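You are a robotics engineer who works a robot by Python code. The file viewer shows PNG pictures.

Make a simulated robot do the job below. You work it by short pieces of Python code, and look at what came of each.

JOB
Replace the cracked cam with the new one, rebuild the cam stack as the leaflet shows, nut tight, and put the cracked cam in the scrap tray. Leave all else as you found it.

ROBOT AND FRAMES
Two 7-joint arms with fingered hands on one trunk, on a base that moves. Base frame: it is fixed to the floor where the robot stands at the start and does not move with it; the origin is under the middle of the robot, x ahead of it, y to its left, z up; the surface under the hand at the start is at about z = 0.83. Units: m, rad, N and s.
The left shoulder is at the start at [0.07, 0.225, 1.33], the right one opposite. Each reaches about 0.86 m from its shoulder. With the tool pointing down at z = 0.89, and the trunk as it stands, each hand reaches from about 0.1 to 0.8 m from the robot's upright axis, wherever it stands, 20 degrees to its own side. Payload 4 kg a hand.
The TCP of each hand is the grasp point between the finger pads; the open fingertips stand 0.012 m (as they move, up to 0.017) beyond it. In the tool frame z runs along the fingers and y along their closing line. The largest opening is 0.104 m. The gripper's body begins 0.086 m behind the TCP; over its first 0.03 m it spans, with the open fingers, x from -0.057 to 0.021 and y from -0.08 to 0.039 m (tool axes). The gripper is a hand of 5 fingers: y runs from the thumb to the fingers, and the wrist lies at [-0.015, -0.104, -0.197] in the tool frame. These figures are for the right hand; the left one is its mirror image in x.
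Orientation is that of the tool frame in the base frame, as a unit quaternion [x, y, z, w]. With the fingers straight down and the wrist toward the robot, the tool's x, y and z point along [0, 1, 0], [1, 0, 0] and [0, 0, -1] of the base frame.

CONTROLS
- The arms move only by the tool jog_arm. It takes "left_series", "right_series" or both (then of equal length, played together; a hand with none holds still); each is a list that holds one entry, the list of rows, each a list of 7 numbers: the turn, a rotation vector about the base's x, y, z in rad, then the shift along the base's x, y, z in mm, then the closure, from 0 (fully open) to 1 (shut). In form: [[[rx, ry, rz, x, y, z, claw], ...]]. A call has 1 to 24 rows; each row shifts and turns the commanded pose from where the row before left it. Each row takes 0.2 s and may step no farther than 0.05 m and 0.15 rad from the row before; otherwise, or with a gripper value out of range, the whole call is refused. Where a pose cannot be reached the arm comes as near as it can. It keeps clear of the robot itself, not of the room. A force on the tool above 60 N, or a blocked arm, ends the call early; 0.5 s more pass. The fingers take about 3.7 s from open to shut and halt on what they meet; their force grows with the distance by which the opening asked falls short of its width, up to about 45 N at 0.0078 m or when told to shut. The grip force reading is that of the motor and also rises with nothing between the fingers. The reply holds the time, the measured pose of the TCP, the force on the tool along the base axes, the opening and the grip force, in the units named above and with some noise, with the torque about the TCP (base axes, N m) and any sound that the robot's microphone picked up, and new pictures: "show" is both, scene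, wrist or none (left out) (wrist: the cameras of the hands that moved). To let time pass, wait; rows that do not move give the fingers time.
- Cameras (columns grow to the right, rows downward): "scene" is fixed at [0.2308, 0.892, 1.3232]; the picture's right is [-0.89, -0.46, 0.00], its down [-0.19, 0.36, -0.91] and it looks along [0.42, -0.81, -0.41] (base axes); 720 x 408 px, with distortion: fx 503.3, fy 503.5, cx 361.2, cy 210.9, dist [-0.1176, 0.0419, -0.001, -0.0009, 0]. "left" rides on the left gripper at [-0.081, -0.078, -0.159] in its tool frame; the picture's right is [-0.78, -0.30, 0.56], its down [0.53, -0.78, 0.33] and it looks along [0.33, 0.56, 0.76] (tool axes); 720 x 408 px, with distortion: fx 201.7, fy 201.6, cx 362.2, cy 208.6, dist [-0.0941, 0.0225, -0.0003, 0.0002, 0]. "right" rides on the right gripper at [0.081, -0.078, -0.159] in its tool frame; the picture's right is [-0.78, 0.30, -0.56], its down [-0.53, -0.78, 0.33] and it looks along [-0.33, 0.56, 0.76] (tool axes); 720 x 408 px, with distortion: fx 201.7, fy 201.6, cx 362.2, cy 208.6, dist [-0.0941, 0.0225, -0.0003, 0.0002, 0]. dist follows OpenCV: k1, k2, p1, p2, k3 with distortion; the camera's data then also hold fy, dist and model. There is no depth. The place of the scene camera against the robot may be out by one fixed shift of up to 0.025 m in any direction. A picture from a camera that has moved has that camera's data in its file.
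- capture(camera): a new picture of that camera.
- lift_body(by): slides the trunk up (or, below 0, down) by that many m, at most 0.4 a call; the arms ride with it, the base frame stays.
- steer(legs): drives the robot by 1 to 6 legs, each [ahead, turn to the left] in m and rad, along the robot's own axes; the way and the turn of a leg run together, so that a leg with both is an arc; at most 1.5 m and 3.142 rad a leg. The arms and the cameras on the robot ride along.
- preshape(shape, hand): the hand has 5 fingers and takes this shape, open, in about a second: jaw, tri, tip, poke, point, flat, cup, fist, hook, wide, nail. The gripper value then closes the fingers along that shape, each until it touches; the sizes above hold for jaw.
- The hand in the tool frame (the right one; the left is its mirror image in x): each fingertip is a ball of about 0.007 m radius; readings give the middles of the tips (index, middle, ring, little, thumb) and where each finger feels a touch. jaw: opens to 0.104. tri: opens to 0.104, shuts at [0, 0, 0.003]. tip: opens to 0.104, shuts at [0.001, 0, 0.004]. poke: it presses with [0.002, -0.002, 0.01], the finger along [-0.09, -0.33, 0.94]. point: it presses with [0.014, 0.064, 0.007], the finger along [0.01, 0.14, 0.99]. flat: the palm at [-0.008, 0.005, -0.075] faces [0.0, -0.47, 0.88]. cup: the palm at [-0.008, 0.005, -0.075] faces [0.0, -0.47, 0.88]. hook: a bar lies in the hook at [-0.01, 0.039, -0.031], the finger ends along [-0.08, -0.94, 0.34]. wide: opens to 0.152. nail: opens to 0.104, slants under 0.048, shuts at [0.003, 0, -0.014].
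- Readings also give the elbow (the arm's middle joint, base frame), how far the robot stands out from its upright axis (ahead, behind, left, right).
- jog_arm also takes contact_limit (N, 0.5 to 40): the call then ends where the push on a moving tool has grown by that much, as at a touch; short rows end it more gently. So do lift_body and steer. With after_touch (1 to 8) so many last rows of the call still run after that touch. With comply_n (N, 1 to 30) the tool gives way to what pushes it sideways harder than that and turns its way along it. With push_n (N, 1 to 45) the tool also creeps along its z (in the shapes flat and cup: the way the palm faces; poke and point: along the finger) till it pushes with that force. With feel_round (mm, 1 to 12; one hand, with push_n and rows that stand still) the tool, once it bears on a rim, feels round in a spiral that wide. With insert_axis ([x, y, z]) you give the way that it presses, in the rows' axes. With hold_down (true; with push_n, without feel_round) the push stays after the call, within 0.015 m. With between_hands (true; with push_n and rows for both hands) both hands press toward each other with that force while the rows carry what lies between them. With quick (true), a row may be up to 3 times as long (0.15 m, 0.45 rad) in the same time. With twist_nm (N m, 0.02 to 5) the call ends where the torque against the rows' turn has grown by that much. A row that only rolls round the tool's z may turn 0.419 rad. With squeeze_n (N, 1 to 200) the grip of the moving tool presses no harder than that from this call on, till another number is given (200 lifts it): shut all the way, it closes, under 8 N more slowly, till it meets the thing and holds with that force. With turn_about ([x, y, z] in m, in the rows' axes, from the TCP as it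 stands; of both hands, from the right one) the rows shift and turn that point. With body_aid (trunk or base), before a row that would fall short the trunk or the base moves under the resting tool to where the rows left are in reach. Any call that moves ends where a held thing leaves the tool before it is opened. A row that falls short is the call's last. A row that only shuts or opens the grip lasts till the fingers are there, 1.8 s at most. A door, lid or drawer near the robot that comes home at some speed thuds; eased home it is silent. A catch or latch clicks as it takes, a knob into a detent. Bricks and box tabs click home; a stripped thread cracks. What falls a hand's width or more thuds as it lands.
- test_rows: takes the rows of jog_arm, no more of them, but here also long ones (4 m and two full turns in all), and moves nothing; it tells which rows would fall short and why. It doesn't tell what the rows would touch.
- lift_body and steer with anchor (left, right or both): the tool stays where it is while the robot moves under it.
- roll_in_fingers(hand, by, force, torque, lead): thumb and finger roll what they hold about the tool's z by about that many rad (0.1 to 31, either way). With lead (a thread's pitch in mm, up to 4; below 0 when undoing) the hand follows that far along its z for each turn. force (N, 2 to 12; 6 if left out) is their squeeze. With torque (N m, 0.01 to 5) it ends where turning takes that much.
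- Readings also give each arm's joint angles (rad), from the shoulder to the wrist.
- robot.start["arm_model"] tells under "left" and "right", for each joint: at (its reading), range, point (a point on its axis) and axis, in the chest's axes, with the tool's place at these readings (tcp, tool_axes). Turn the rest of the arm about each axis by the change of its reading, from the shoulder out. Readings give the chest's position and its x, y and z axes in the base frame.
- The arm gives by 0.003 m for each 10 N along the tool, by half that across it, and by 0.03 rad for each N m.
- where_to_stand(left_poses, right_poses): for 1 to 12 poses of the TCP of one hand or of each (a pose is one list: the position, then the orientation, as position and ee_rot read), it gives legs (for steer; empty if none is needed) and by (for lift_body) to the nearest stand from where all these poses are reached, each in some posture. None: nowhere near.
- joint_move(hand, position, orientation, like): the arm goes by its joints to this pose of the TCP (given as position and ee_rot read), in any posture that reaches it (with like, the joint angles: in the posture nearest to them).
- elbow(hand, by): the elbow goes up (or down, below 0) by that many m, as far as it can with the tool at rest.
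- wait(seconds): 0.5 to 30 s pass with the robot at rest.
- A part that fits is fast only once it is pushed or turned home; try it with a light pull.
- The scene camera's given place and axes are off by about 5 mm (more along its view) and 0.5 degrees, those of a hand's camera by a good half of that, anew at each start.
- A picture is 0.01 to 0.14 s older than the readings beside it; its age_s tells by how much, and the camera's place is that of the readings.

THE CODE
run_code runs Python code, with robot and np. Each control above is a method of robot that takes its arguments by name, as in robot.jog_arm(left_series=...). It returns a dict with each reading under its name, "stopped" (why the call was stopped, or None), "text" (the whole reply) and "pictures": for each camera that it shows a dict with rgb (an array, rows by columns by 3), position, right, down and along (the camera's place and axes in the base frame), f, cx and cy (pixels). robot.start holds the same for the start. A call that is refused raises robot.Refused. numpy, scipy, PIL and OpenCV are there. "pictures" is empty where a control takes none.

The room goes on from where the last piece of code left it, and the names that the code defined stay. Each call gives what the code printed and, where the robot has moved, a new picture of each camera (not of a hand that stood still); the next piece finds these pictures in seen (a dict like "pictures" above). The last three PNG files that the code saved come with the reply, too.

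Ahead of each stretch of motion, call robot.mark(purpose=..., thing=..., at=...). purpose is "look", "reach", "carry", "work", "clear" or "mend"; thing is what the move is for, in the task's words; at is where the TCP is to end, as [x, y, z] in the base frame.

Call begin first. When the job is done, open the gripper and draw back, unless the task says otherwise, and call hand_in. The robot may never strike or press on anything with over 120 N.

Request:
begin()

```text
The code runs in /workdir/runs/start0.
clock: 0.0
left_position: [0.3926, 0.2814, 1.0681]
left_ee_rot: [0.707, 0.707, 0.0, 0.0]
left_force: [-0.1, -0.2, 0.5]
left_ft_torque: [0.0, 0.0, -0.01]
left_width: 0.1038
left_grip_force: 0.1
left_shape: jaw
left_fingertips: [[-0.0063, 0.0583, 0.0039], [0.0114, 0.0588, 0.0047], [0.0282, 0.0605, -0.0004], [0.0429, 0.0569, -0.0186], [0.0007, -0.0589, 0.0028]]
left_joint angles: [-0.012, 0.607, 0.106, 2.51, 0.553, -1.766, 0.431]
left_elbow: [0.0892, 0.4134, 1.0591]
right_position: [0.4787, -0.1084, 1.0776]
right_ee_rot: [0.707, 0.707, 0.0, 0.0]
right_force: [0.0, 0.6, -0.5]
right_ft_torque: [-0.02, 0.0, -0.02]
right_width: 0.1039
right_grip_force: 0.1
right_shape: jaw
right_fingertips: [[0.0059, 0.0591, 0.003], [-0.0113, 0.0582, 0.0046], [-0.0276, 0.059, -0.0001], [-0.0427, 0.0565, -0.019], [0.0002, -0.0589, 0.0024]]
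right_joint angles: [0.414, 0.098, -0.429, 2.206, -0.01, -1.955, 0.435]
right_elbow: [0.2205, -0.2484, 1.0354]
trunk travel left (down, up): [-0.825, 0.115]
robot x, y, heading: [0.0022, -0.0066, 0.0]
stands out: [0.554, 0.27, 0.491, 0.316]
chest position: [0.0006, 0.0012, 1.3301]
chest axes: [[1.0, 0.0, -0.0001], [0.0, 1.0, -0.0001], [0.0001, 0.0001, 1.0]]
at 0 s; pictures: scene, right, left
```

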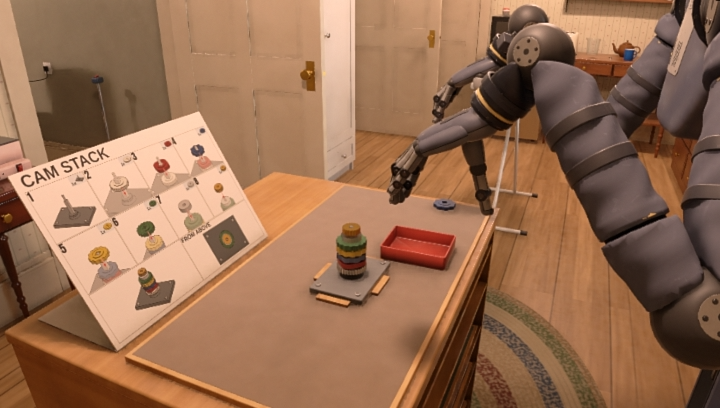

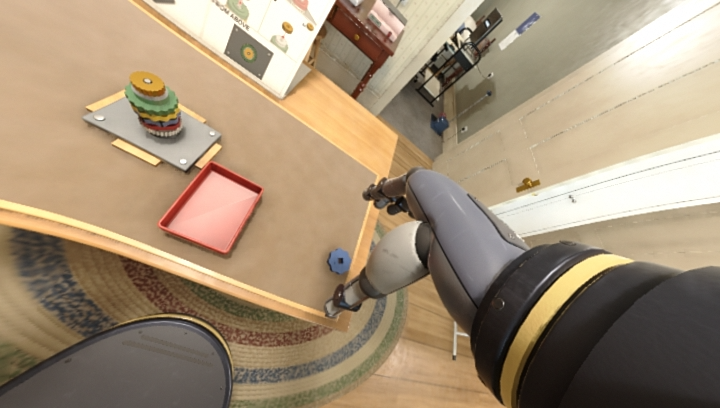

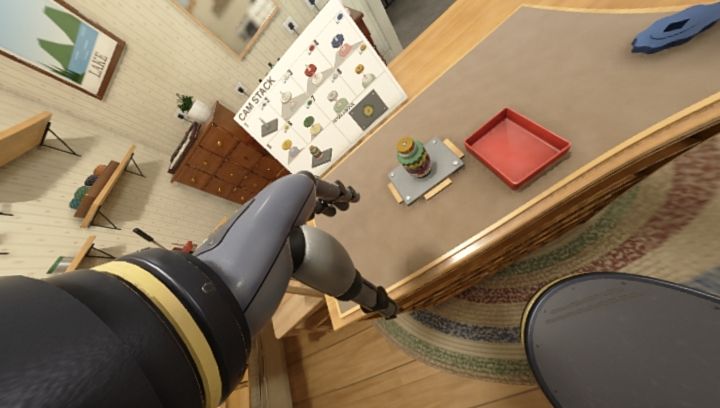

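```python
import cv2
from PIL import Image
print(robot.start.keys())
P=robot.start['pictures']
for k,p in P.items():
    print(k,{a:b for a,b in p.items() if a!='rgb'})
def crop(p,box,s,name):
    im=p['rgb'] if isinstance(p,dict) else p
    x0,y0,x1,y1=box
    c=np.ascontiguousarray(im[y0:y1,x0:x1])
    c=cv2.resize(c,None,fx=s,fy=s,interpolation=cv2.INTER_CUBIC)
    Image.fromarray(c).save(name)
crop(P['scene'],(0,100,280,360),5,'a.png')
crop(P['scene'],(295,185,475,320),7,'b.png')
crop(P['left'],(230,0,480,220),6,'c.png')
print(robot.start['arm_model'])
```

```text
dict_keys(['stopped', 'text', 'clock', 'left_position', 'left_ee_rot', 'left_force', 'left_ft_torque', 'left_width', 'left_grip_force', 'left_shape', 'left_fingertips', 'left_joint angles', 'left_elbow', 'right_position', 'right_ee_rot', 'right_force', 'right_ft_torque', 'right_width', 'right_grip_force', 'right_shape', 'right_fingertips', 'right_joint angles', 'right_elbow', 'trunk travel left (down, up)', 'robot x, y, heading', 'stands out', 'chest position', 'chest axes', 'pictures', 'arm_model'])
scene {'position': array([0.2308, 0.892 , 1.3232]), 'right': array([-0.8882, -0.4594,  0.    ]), 'down': array([-0.1874,  0.3624, -0.913 ]), 'along': array([ 0.4194, -0.8109, -0.408 ]), 'f': 503.3, 'cx': 361.2, 'cy': 210.9, 'fy': 503.5, 'dist': array([-0.1176,  0.0419, -0.001 , -0.0009,  0.    ]), 'model': 'radial', 'age_s': 0.062}
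right {'position': array([ 0.399 , -0.0295,  1.2359]), 'right': array([ 0.2959, -0.776 ,  0.557 ]), 'down': array([-0.7764, -0.5351, -0.333 ]), 'along': array([ 0.5563, -0.334 , -0.7609]), 'f': 201.7, 'cx': 362.2, 'cy': 208.6, 'fy': 201.6, 'dist': array([-0.0941,  0.0225, -0.0003,  0.0002,  0.    ]), 'model': 'radial', 'age_s': 0.046}
left {'position': array([0.3134, 0.2   , 1.2279]), 'right': array([-0.2968, -0.7757, -0.5569]), 'down': array([-0.777 ,  0.5352, -0.3314]), 'along': array([ 0.5552,  0.3343, -0.7616]), 'f': 201.7, 'cx': 362.2, 'cy': 208.6, 'fy': 201.6, 'dist': array([-0.0941,  0.0225, -0.0003,  0.0002,  0.    ]), 'model': 'radial', 'age_s': 0.04}
{'left': {'at': [-0.01222, 0.60825, 0.10734, 2.50996, 0.55292, -1.76592, 0.43022], 'range': [[-1.15192, 2.96706], [-0.40143, 2.56563], [-2.56563, 2.56563], [0.03491, 2.51327], [-2.86234, 2.86234], [-2.00713, 2.00713], [-3.00197, 3.00197]], 'point': [[0.0698, 0.1549, 0.0001], [0.0698, 0.2249, 0.0001], [0.0688, 0.2814, -0.0811], [0.0865, 0.4152, -0.2697], [0.1615, 0.3828, -0.21], [0.287, 0.2965, -0.0643], [0.3201, 0.2965, -0.1082]], 'axis': [[0.0, -1.0, -0.0001], [0.9999, 0.0, -0.012], [0.0099, -0.5715, 0.8206], [0.1002, -0.8159, -0.5694], [-0.5954, 0.4094, -0.6913], [-0.3333, -0.9088, -0.2511], [-0.6018, 0.0001, 0.7987]], 'slides': [False, False, False, False, False, False, False], 'tcp': [0.3914, 0.2815, -0.2615], 'tool_axes': [[0.0002, 1.0, 0.0], [1.0, -0.0002, -0.0001], [-0.0001, 0.0, -1.0]]}, 'right': {'at': [0.41364, 0.09739, -0.42918, 2.20679, -0.01047, -1.95547, 0.43529], 'range': [[-1.15192, 2.96706], [-0.40143, 2.56563], [-2.56563, 2.56563], [0.03491, 2.51327], [-2.86234, 2.86234], [-2.00713, 2.00713], [-3.00197, 3.00197]], 'point': [[0.0698, -0.1551, 0.0001], [0.0698, -0.2251, 0.0001], [0.1094, -0.2348, -0.0902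], [0.2188, -0.2489, -0.2941], [0.2795, -0.2068, -0.225], [0.3734, -0.1244, -0.0551], [0.4065, -0.1244, -0.0991]], 'axis': [[0.0, -1.0, -0.0001], [-0.9156, 0.0, -0.402], [0.4001, -0.0972, -0.9113], [0.3455, -0.905, 0.2482], [0.4453, 0.3909, 0.8056], [0.3368, -0.9067, 0.2538], [0.6019, 0.0, -0.7986]], 'slides': [False, False, False, False, False, False, False], 'tcp': [0.4779, -0.1094, -0.2524], 'tool_axes': [[0.0, 1.0, 0.0], [1.0, 0.0, 0.0001], [0.0001, 0.0, -1.0]]}}
at 0 s; pictures: a.png, b.png, c.png
```

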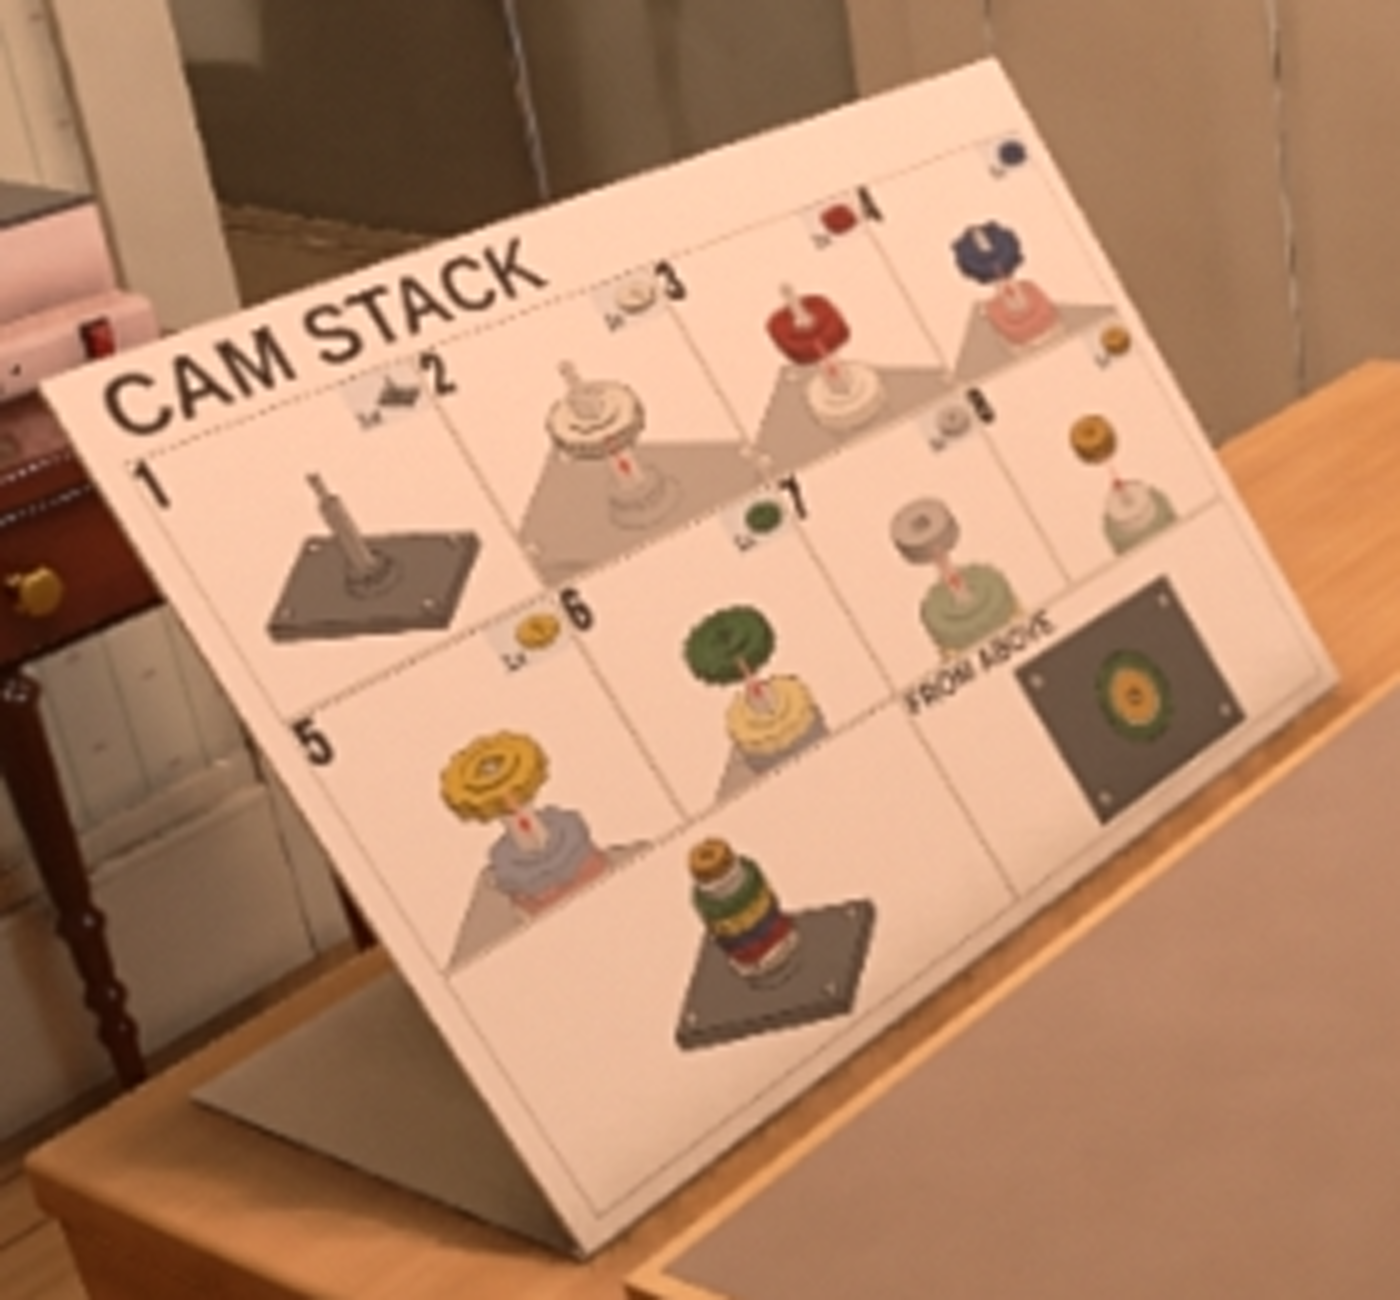

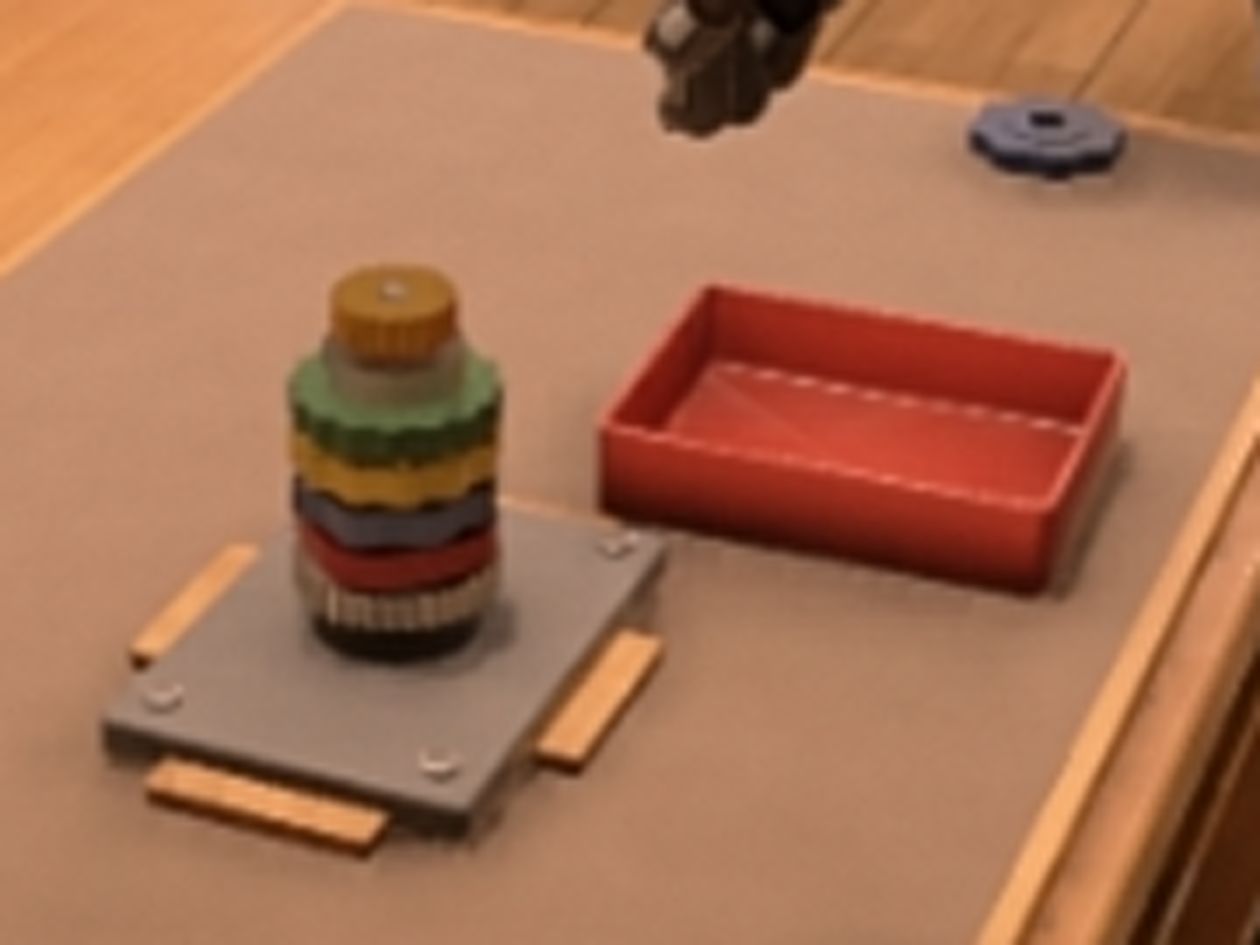

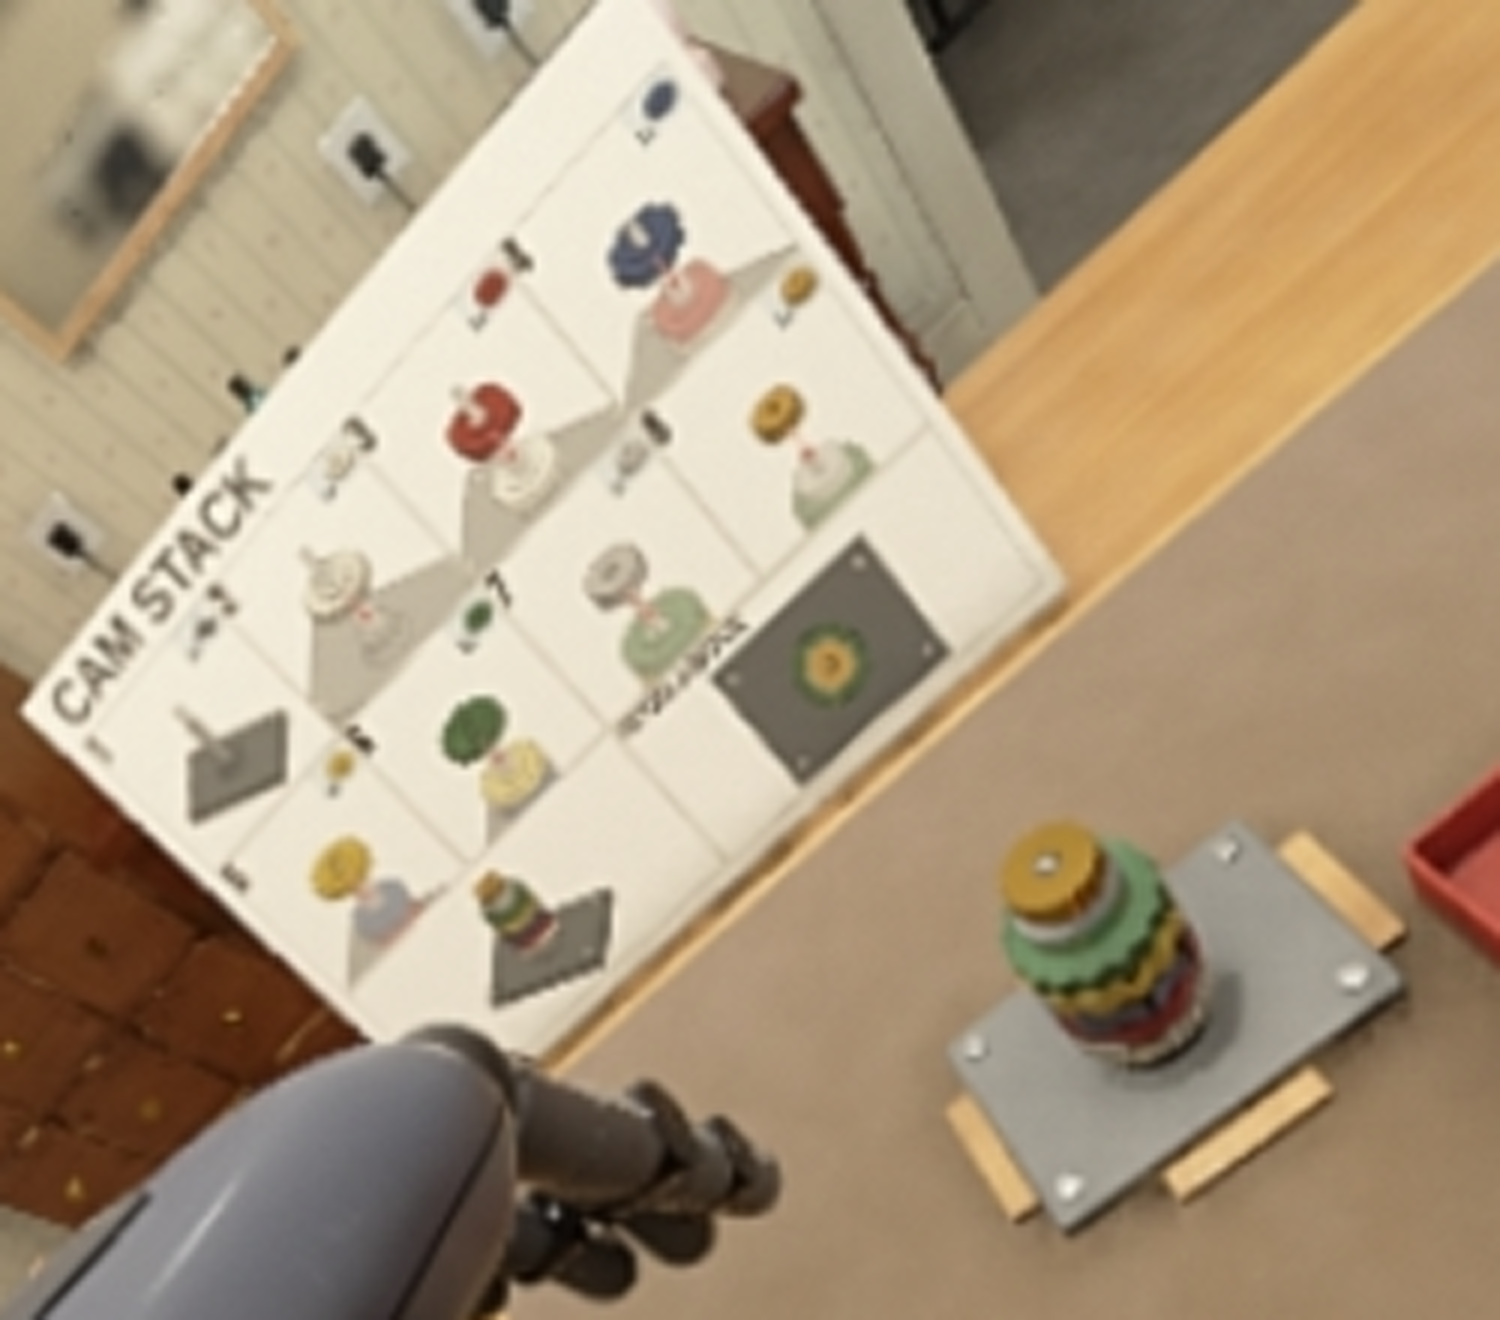

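```python
def cap(cam,n=6):
    ims=[];ps=[]
    for i in range(n):
        r=robot.capture(camera=cam); p=r['pictures'][cam]; ims.append(p['rgb'].astype(np.float32)); ps.append(p)
    q=dict(p); q['rgb']=np.clip(np.mean(ims,0)+.5,0,255).astype(np.uint8)
    for k in ['position','right','down','along']:
        q[k]=np.mean([x[k] for x in ps],0)
    q['clock']=r.get('clock')
    return q
S0=cap('scene');R0=cap('right');L0=cap('left')
print(S0['clock'],L0['clock'])
crop(R0,(70,55,280,265),6,'a.png')
crop(R0,(315,235,365,285),16,'b.png')
crop(L0,(620,0,720,70),12,'c.png')
```

```text
None None
at 0 s; pictures: a.png, b.png, c.png
```

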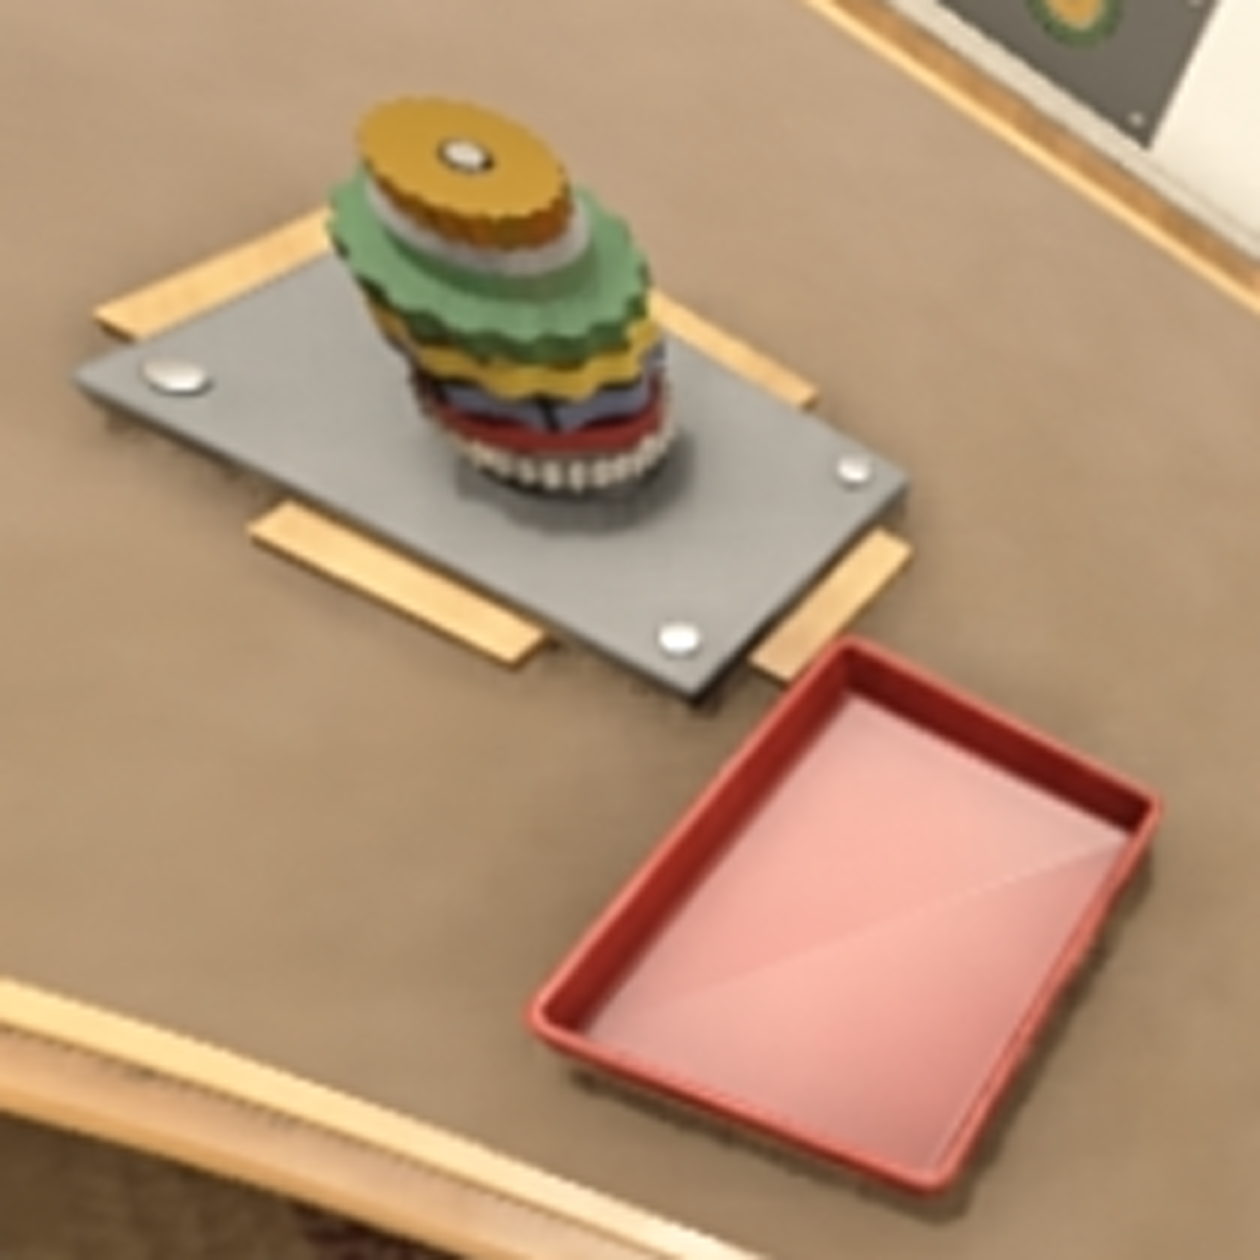

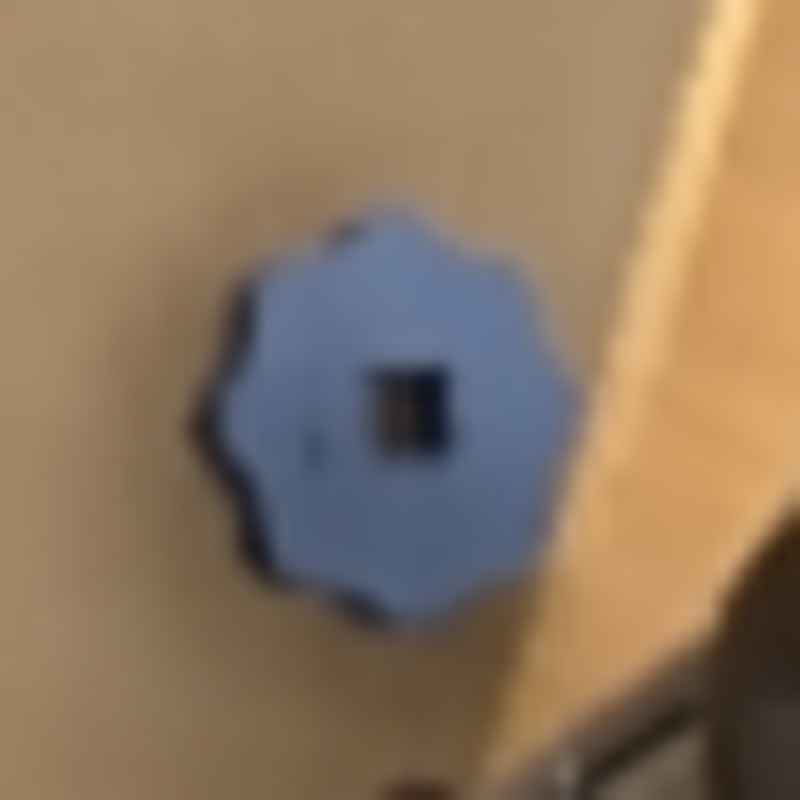

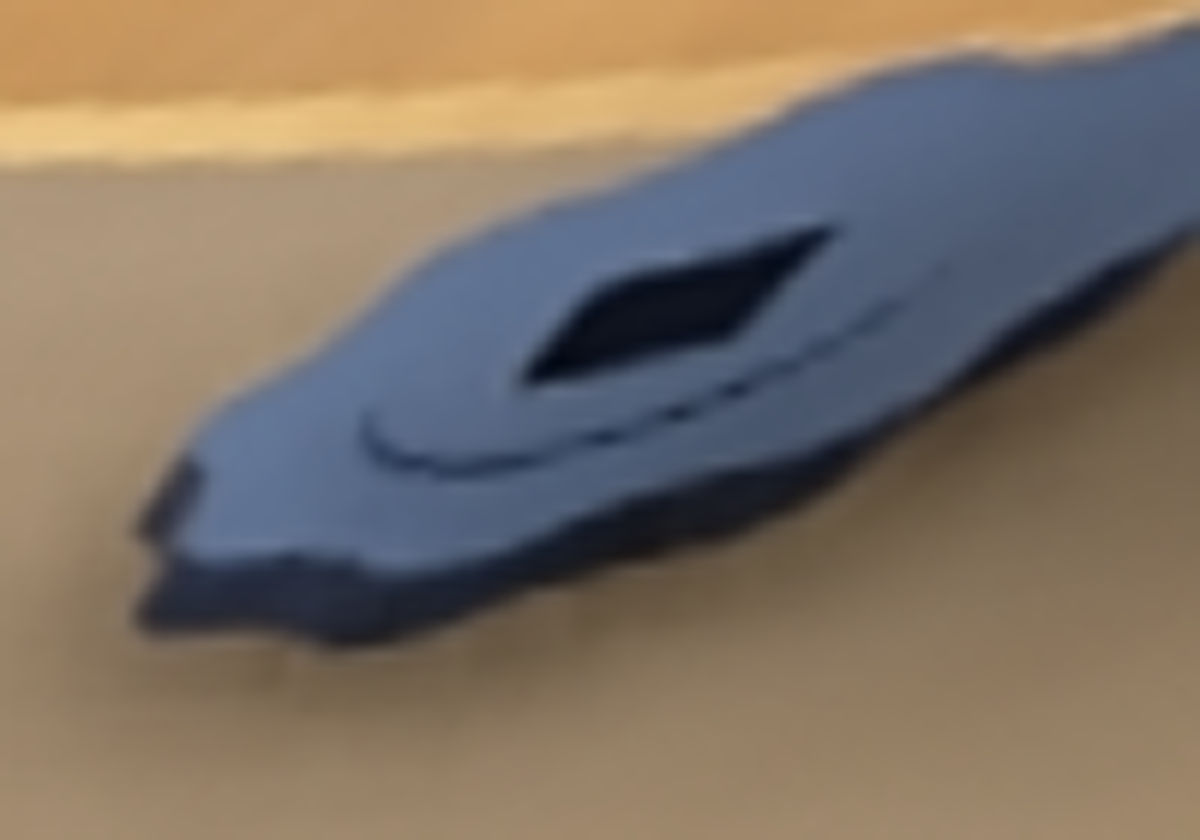

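```python
from scipy.spatial.transform import Rotation as Rot
from scipy.optimize import least_squares
def Kof(p): return np.array([[p['f'],0,p['cx']],[0,p.get('fy',p['f']),p['cy']],[0,0,1.]])
def Rof(p):
    R=np.array([p['right'],p['down'],p['along']],float).T
    u,s,v=np.linalg.svd(R); return u@v
def ray(p,uv):
    n=cv2.undistortPointsIter(np.array([[uv]],float),Kof(p),np.array(p['dist'],float),None,None,(cv2.TERM_CRITERIA_COUNT|cv2.TERM_CRITERIA_EPS,100,1e-10))[0,0]
    d=Rof(p)@np.array([n[0],n[1],1]); return np.array(p['position'],float),d/np.linalg.norm(d)
def proj(p,X):
    X=np.atleast_2d(np.array(X,float)); c=(X-p['position'])@Rof(p)
    x=c[:,0]/c[:,2];y=c[:,1]/c[:,2];k1,k2,p1,p2,k3=p['dist'];r2=x*x+y*y
    f=1+k1*r2+k2*r2*r2+k3*r2**3
    xd=x*f+2*p1*x*y+p2*(r2+2*x*x);yd=y*f+p1*(r2+2*y*y)+2*p2*x*y
    return np.c_[p['f']*xd+p['cx'],p['fy']*yd+p['cy']]
def onz(p,uv,z):
    o,d=ray(p,uv); return o+d*(z-o[2])/d[2]
def tri(obs):
    A=np.zeros((3,3));b=np.zeros(3)
    for p,uv in obs:
        o,d=ray(p,uv);M=np.eye(3)-np.outer(d,d);A+=M;b+=M@o
    X=np.linalg.solve(A,b)
    return X,[np.round(proj(p,X)[0]-uv,2) for p,uv in obs]
def gcrop(p,box,s,name,pts=None,lines=None,step=10,gam=1.0):
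    im=p['rgb']; x0,y0,x1,y1=box
    c=cv2.resize(np.ascontiguousarray(im[y0:y1,x0:x1]),None,fx=s,fy=s,interpolation=cv2.INTER_CUBIC)
    if gam!=1: c=(255*(c/255.)**gam).astype(np.uint8)
    f=lambda u,v:(int(round((u-x0+.5)*s-.5)),int(round((v-y0+.5)*s-.5)))
    for u in range((x0//step+1)*step,x1,step):
        a=f(u,y0)[0];cv2.line(c,(a,0),(a,10),(255,255,255),1);cv2.putText(c,str(u),(a-14,24),0,.45,(255,255,255),1)
    for v in range((y0//step+1)*step,y1,step):
        a=f(x0,v)[1];cv2.line(c,(0,a),(10,a),(255,255,255),1);cv2.putText(c,str(v),(12,a+4),0,.45,(255,255,255),1)
    if pts is not None:
        for u,v in proj(p,pts): cv2.drawMarker(c,f(u,v),(255,0,255),cv2.MARKER_CROSS,12,1)
    if lines is not None:
        for L in lines:
            q=np.array([f(u,v) for u,v in proj(p,L)],np.int32);cv2.polylines(c,[q],False,(0,255,255),1,cv2.LINE_AA)
    if name: Image.fromarray(c).save(name)
    return c
gcrop(S0,(300,212,400,312),12,'a.png')
gcrop(L0,(380,125,470,212),14,'b.png')
gcrop(R0,(78,62,228,178),9,'c.png')
```

```text
at 0 s; pictures: a.png, b.png, c.png
```

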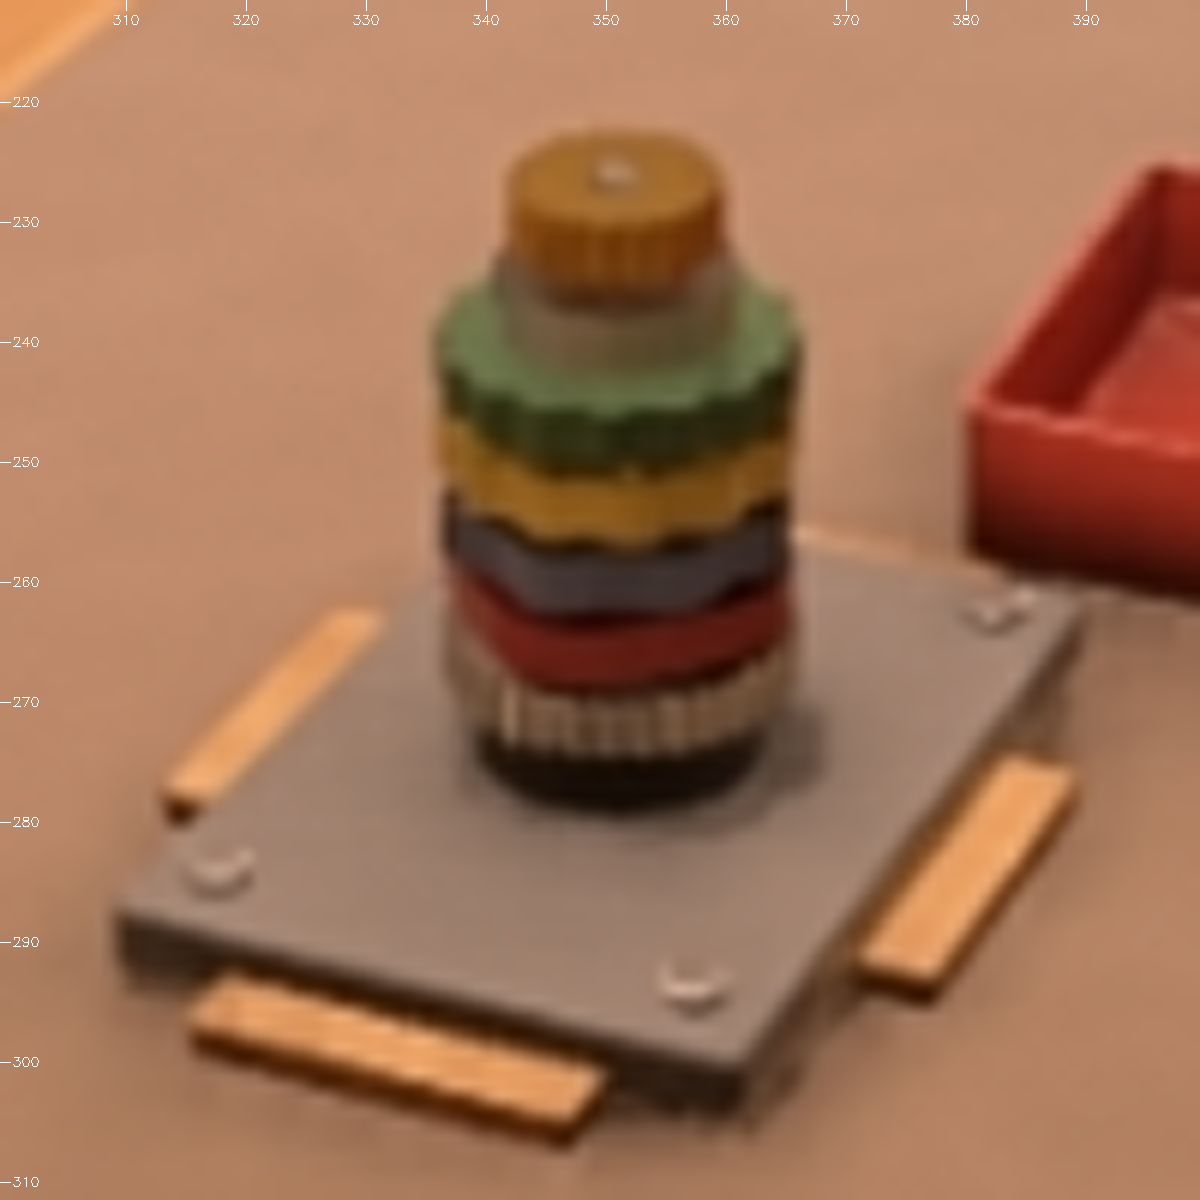

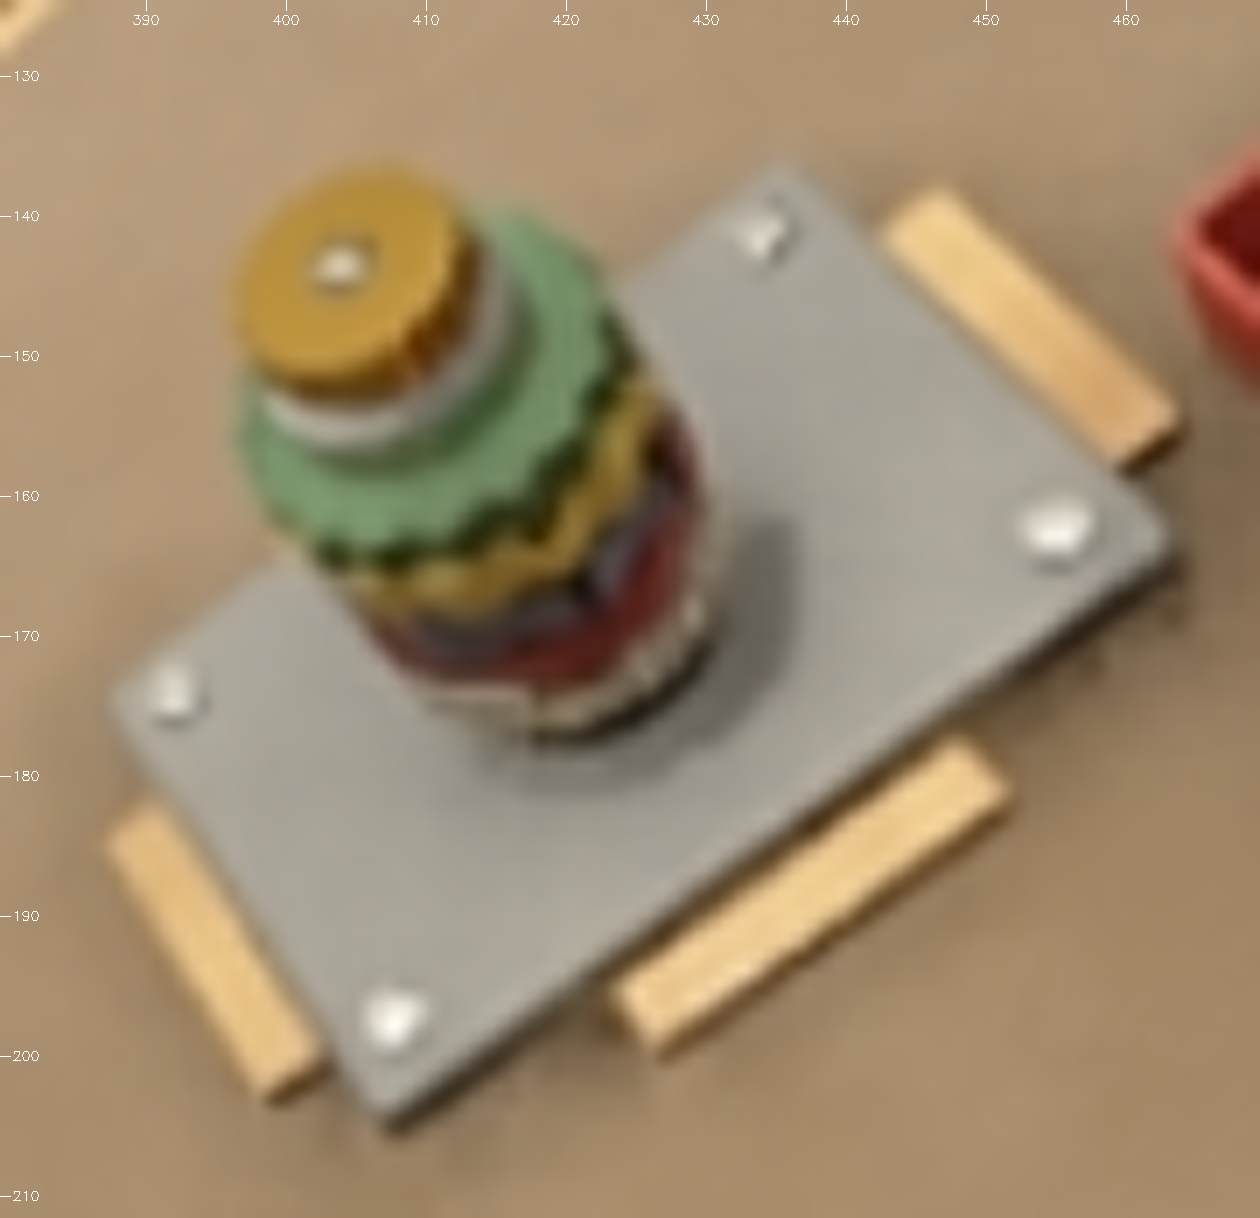

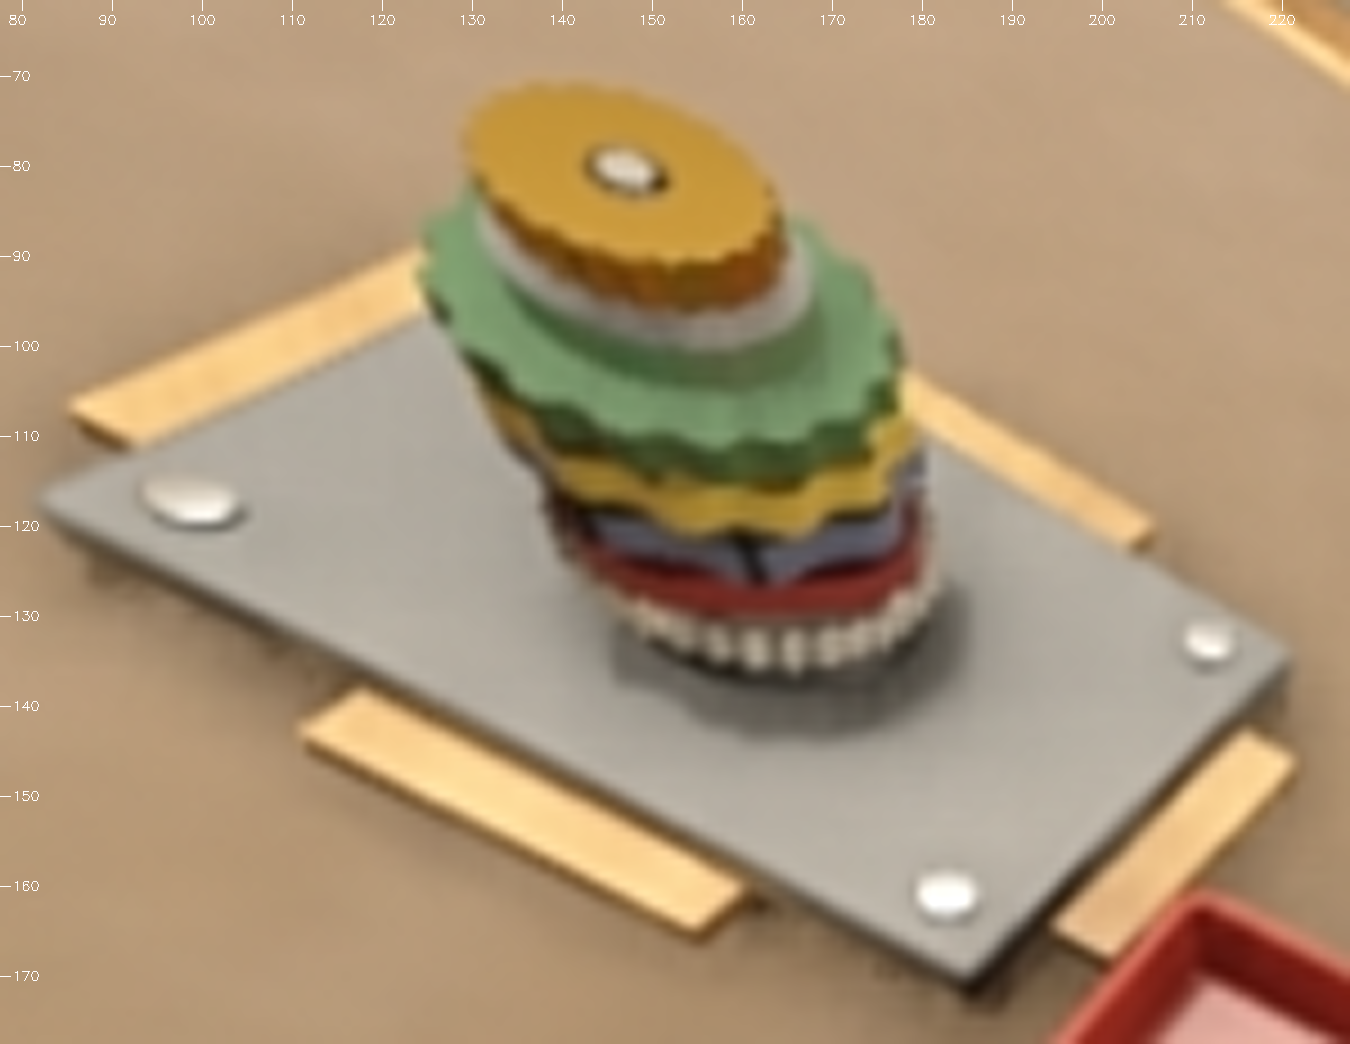

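```python
def px(box,s): return lambda a,b:np.array([box[0]+(a+.5)/s-.5,box[1]+(b+.5)/s-.5])
s=px((300,212),12);l=px((380,125),14);r=px((78,62),9)
s2=px((295,185),7);r2=px((70,55),6);r3=px((315,235),16);l3=px((620,0),12)
F={
'top':dict(S=s(615,176),L=l(341,266),R=r(625,168)),
'sNL':dict(S=s(690,985),L=l(394,1019),R=r(190,501)),
'sNR':dict(S=s(992,607),L=l(1056,527),R=r(945,895)),
'sFL':dict(S=s(217,867),L=l(174,694)),
'sFR':dict(L=l(761,236),R=r(1208,640)),
'cNL':dict(S=s(745,1072),L=l(388,1120),R=r(35,499)),
'cNR':dict(S=s(1083,602),L=l(1177,533),R=r(968,975)),
'cFL':dict(S=s(113,912),L=l(108,700)),
'cFR':dict(L=l(785,155),R=r(1293,660)),
'new':dict(S=s2(1046,119),L=l3(672,308),R=r3(410,413)),
'tFL':dict(S=s2(603,428),L=l(1178,245),R=r2(848,637)),
'tNL':dict(S=s2(1052,507),L=np.array([514.5,187.5]),R=r2(530,1022)),
'tNR':dict(S=s2(1123,352),L=np.array([570.5,145]),R=r2(938,1190)),
'tFR':dict(S=s2(708,285),L=np.array([506,108]),R=r2(1160,800)),
}
C=dict(S=S0,L=L0,R=R0)
for k,o in F.items():
    X,e=tri([(C[c],uv) for c,uv in o.items()])
    print(k,np.round(X,4),e)
    if 'L' in o and 'R' in o:
        X,e=tri([(C[c],o[c]) for c in 'LR']);print('    LR',np.round(X,4),e)
```

```text
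top [0.5943 0.2059 0.9428] [array([5.97, 2.45]), array([-4.05,  1.02]), array([ 7.79, -1.28])]
    LR [0.5782 0.1988 0.9547] [array([0.12, 0.09]), array([ 0.02, -0.21])]
sNL [0.5507 0.2615 0.8495] [array([7.42, 3.38]), array([-3.26, -0.61]), array([ 7.4 , -2.42])]
    LR [0.5379 0.2542 0.8605] [array([0.09, 0.07]), array([ 0.03, -0.15])]
sNR [0.5588 0.1432 0.8487] [array([7.17, 2.5 ]), array([-4.17,  0.08]), array([ 5.33, -2.93])]
    LR [0.5442 0.1391 0.8625] [array([0.15, 0.1 ]), array([ 0.05, -0.21])]
sFL [0.6362 0.2628 0.8452] [array([2.88, 2.98]), array([-1.76, -2.37])]
sFR [0.6202 0.1442 0.8615] [array([-0.07, -0.05]), array([-0.02,  0.09])]
    LR [0.6202 0.1442 0.8615] [array([-0.07, -0.05]), array([-0.02,  0.09])]
cNL [0.5384 0.271  0.8459] [array([6.91, 2.77]), array([-3.48, -0.59]), array([ 8.26, -1.18])]
    LR [0.5261 0.2631 0.8582] [array([-0.27, -0.21]), array([-0.1,  0.5])]
cNR [0.5484 0.1309 0.8463] [array([7.32, 2.36]), array([-4.41,  0.02]), array([ 5.29, -2.99])]
    LR [0.5341 0.1272 0.8603] [array([0.08, 0.06]), array([ 0.03, -0.11])]
cFL [0.6472 0.2743 0.8409] [array([2.76, 2.93]), array([-1.66, -2.24])]
cFR [0.6311 0.1328 0.8587] [array([0.57, 0.41]), array([ 0.19, -0.8 ])]
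    LR [0.6311 0.1328 0.8587] [array([0.57, 0.41]), array([ 0.19, -0.8 ])]
new [ 0.5494 -0.1994  0.8452] [array([7.37, 1.53]), array([-16.85,   6.4 ]), array([ 3.15, -4.06])]
    LR [ 0.5317 -0.1879  0.8637] [array([ 0.48, -0.05]), array([ 0.02, -0.17])]
tFL [0.5801 0.1075 0.8611] [array([6.43, 2.5 ]), array([-4.4 , -0.08]), array([ 4.4 , -2.26])]
    LR [0.5657 0.105  0.8733] [array([-0.23, -0.16]), array([-0.08,  0.3 ])]
tNL [0.4494 0.0964 0.8639] [array([9.11, 2.65]), array([-5.71, -3.37]), array([ 4.25, -4.4 ])]
    LR [0.44   0.0947 0.8667] [array([-0.84, -0.51]), array([-0.35,  1.  ])]
tNR [ 0.4599 -0.0023  0.8646] [array([9.07, 1.67]), array([-7.34, -1.16]), array([ 4.35, -5.56])]
    LR [ 0.4487 -0.0022  0.873 ] [array([0.19, 0.07]), array([ 0.04, -0.17])]
tFR [0.5901 0.0098 0.861 ] [array([6.55, 2.28]), array([-5.47,  0.54]), array([ 4.04, -2.55])]
    LR [0.5735 0.0109 0.8755] [array([-0.22, -0.13]), array([-0.06,  0.25])]
at 0 s; pictures: none, as the robot has not moved
```

```python
def tips(r,h):
    return np.array(r[h+'_position'])+Rot.from_quat(r[h+'_ee_rot']).apply(np.array(r[h+'_fingertips']))
def ball(p,X,rad=0.007,n=32):
    d=X-p['position'];d=d/np.linalg.norm(d);a=np.cross(d,[0,0,1.]);a/=np.linalg.norm(a);b=np.cross(d,a)
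    t=np.linspace(0,2*np.pi,n+1);return X+rad*(np.outer(np.cos(t),a)+np.outer(np.sin(t),b))
def adj(p,v):
    q=dict(p);R=Rof(p);q['position']=p['position']+R@v[:3];R2=R@Rot.from_rotvec(v[3:]).as_matrix()
    q['right'],q['down'],q['along']=R2.T;return q
names=[k for k in F if k not in('tNL','tNR','tFR')]
X0=np.array([tri([(C[c],uv) for c,uv in F[k].items()])[0] for k in names])
def res(v):
    cs={c:adj(C[c],v[6*i:6*i+6]) for i,c in enumerate('SLR')};X=v[18:].reshape(-1,3);o=[]
    for k,x in zip(names,X):
        for c,uv in F[k].items(): o+=list((proj(cs[c],x)[0]-uv)/(0.2 if k[0]=='s' or k=='top' else .5))
    o+=list(v[:3]/.016)+list(v[3:6]/.006)
    for i in(6,12): o+=list(v[i:i+3]/.002)+list(v[i+3:i+6]/.0035)
    return np.array(o)
so=least_squares(res,np.r_[np.zeros(18),X0.ravel()]);print(so.cost,np.round(so.x[:18].reshape(3,6),4))
for k,x in zip(names,so.x[18:].reshape(-1,3)):print(k,np.round(x,4))
CAL={'scene':so.x[:6].copy(),'left':so.x[6:12].copy(),'right':so.x[12:18].copy()}
S=adj(S0,CAL['scene']);L=adj(L0,CAL['left']);Rr=adj(R0,CAL['right'])
st=robot.start
gcrop(S,(375,80,510,225),8,'a.png',lines=[ball(S,x) for x in np.r_[tips(st,'left'),tips(st,'right')]])
gcrop(L,(290,165,420,330),7,'b.png',lines=[ball(L,x) for x in tips(st,'left')])
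gcrop(Rr,(300,165,430,330),7,'c.png',lines=[ball(Rr,x) for x in tips(st,'right')])
```

```text
11.51810080603446 [[ 0.0232 -0.0057 -0.0077  0.0008  0.0056  0.003 ]
 [ 0.0001  0.0001  0.0004 -0.      0.0001 -0.0002]
 [ 0.0002 -0.0003 -0.      0.0004 -0.0007 -0.0008]]
top [0.5779 0.1989 0.955 ]
sNL [0.5374 0.2539 0.8615]
sNR [0.5442 0.1394 0.8624]
sFL [0.612  0.259  0.8627]
sFR [0.6199 0.1444 0.862 ]
cNL [0.5256 0.2635 0.8578]
cNR [0.5341 0.1275 0.86  ]
cFL [0.623  0.27   0.8581]
cFR [0.6308 0.1329 0.8587]
new [ 0.5322 -0.188   0.8633]
tFL [0.5644 0.1048 0.8755]
at 0 s; pictures: a.png, b.png, c.png
```

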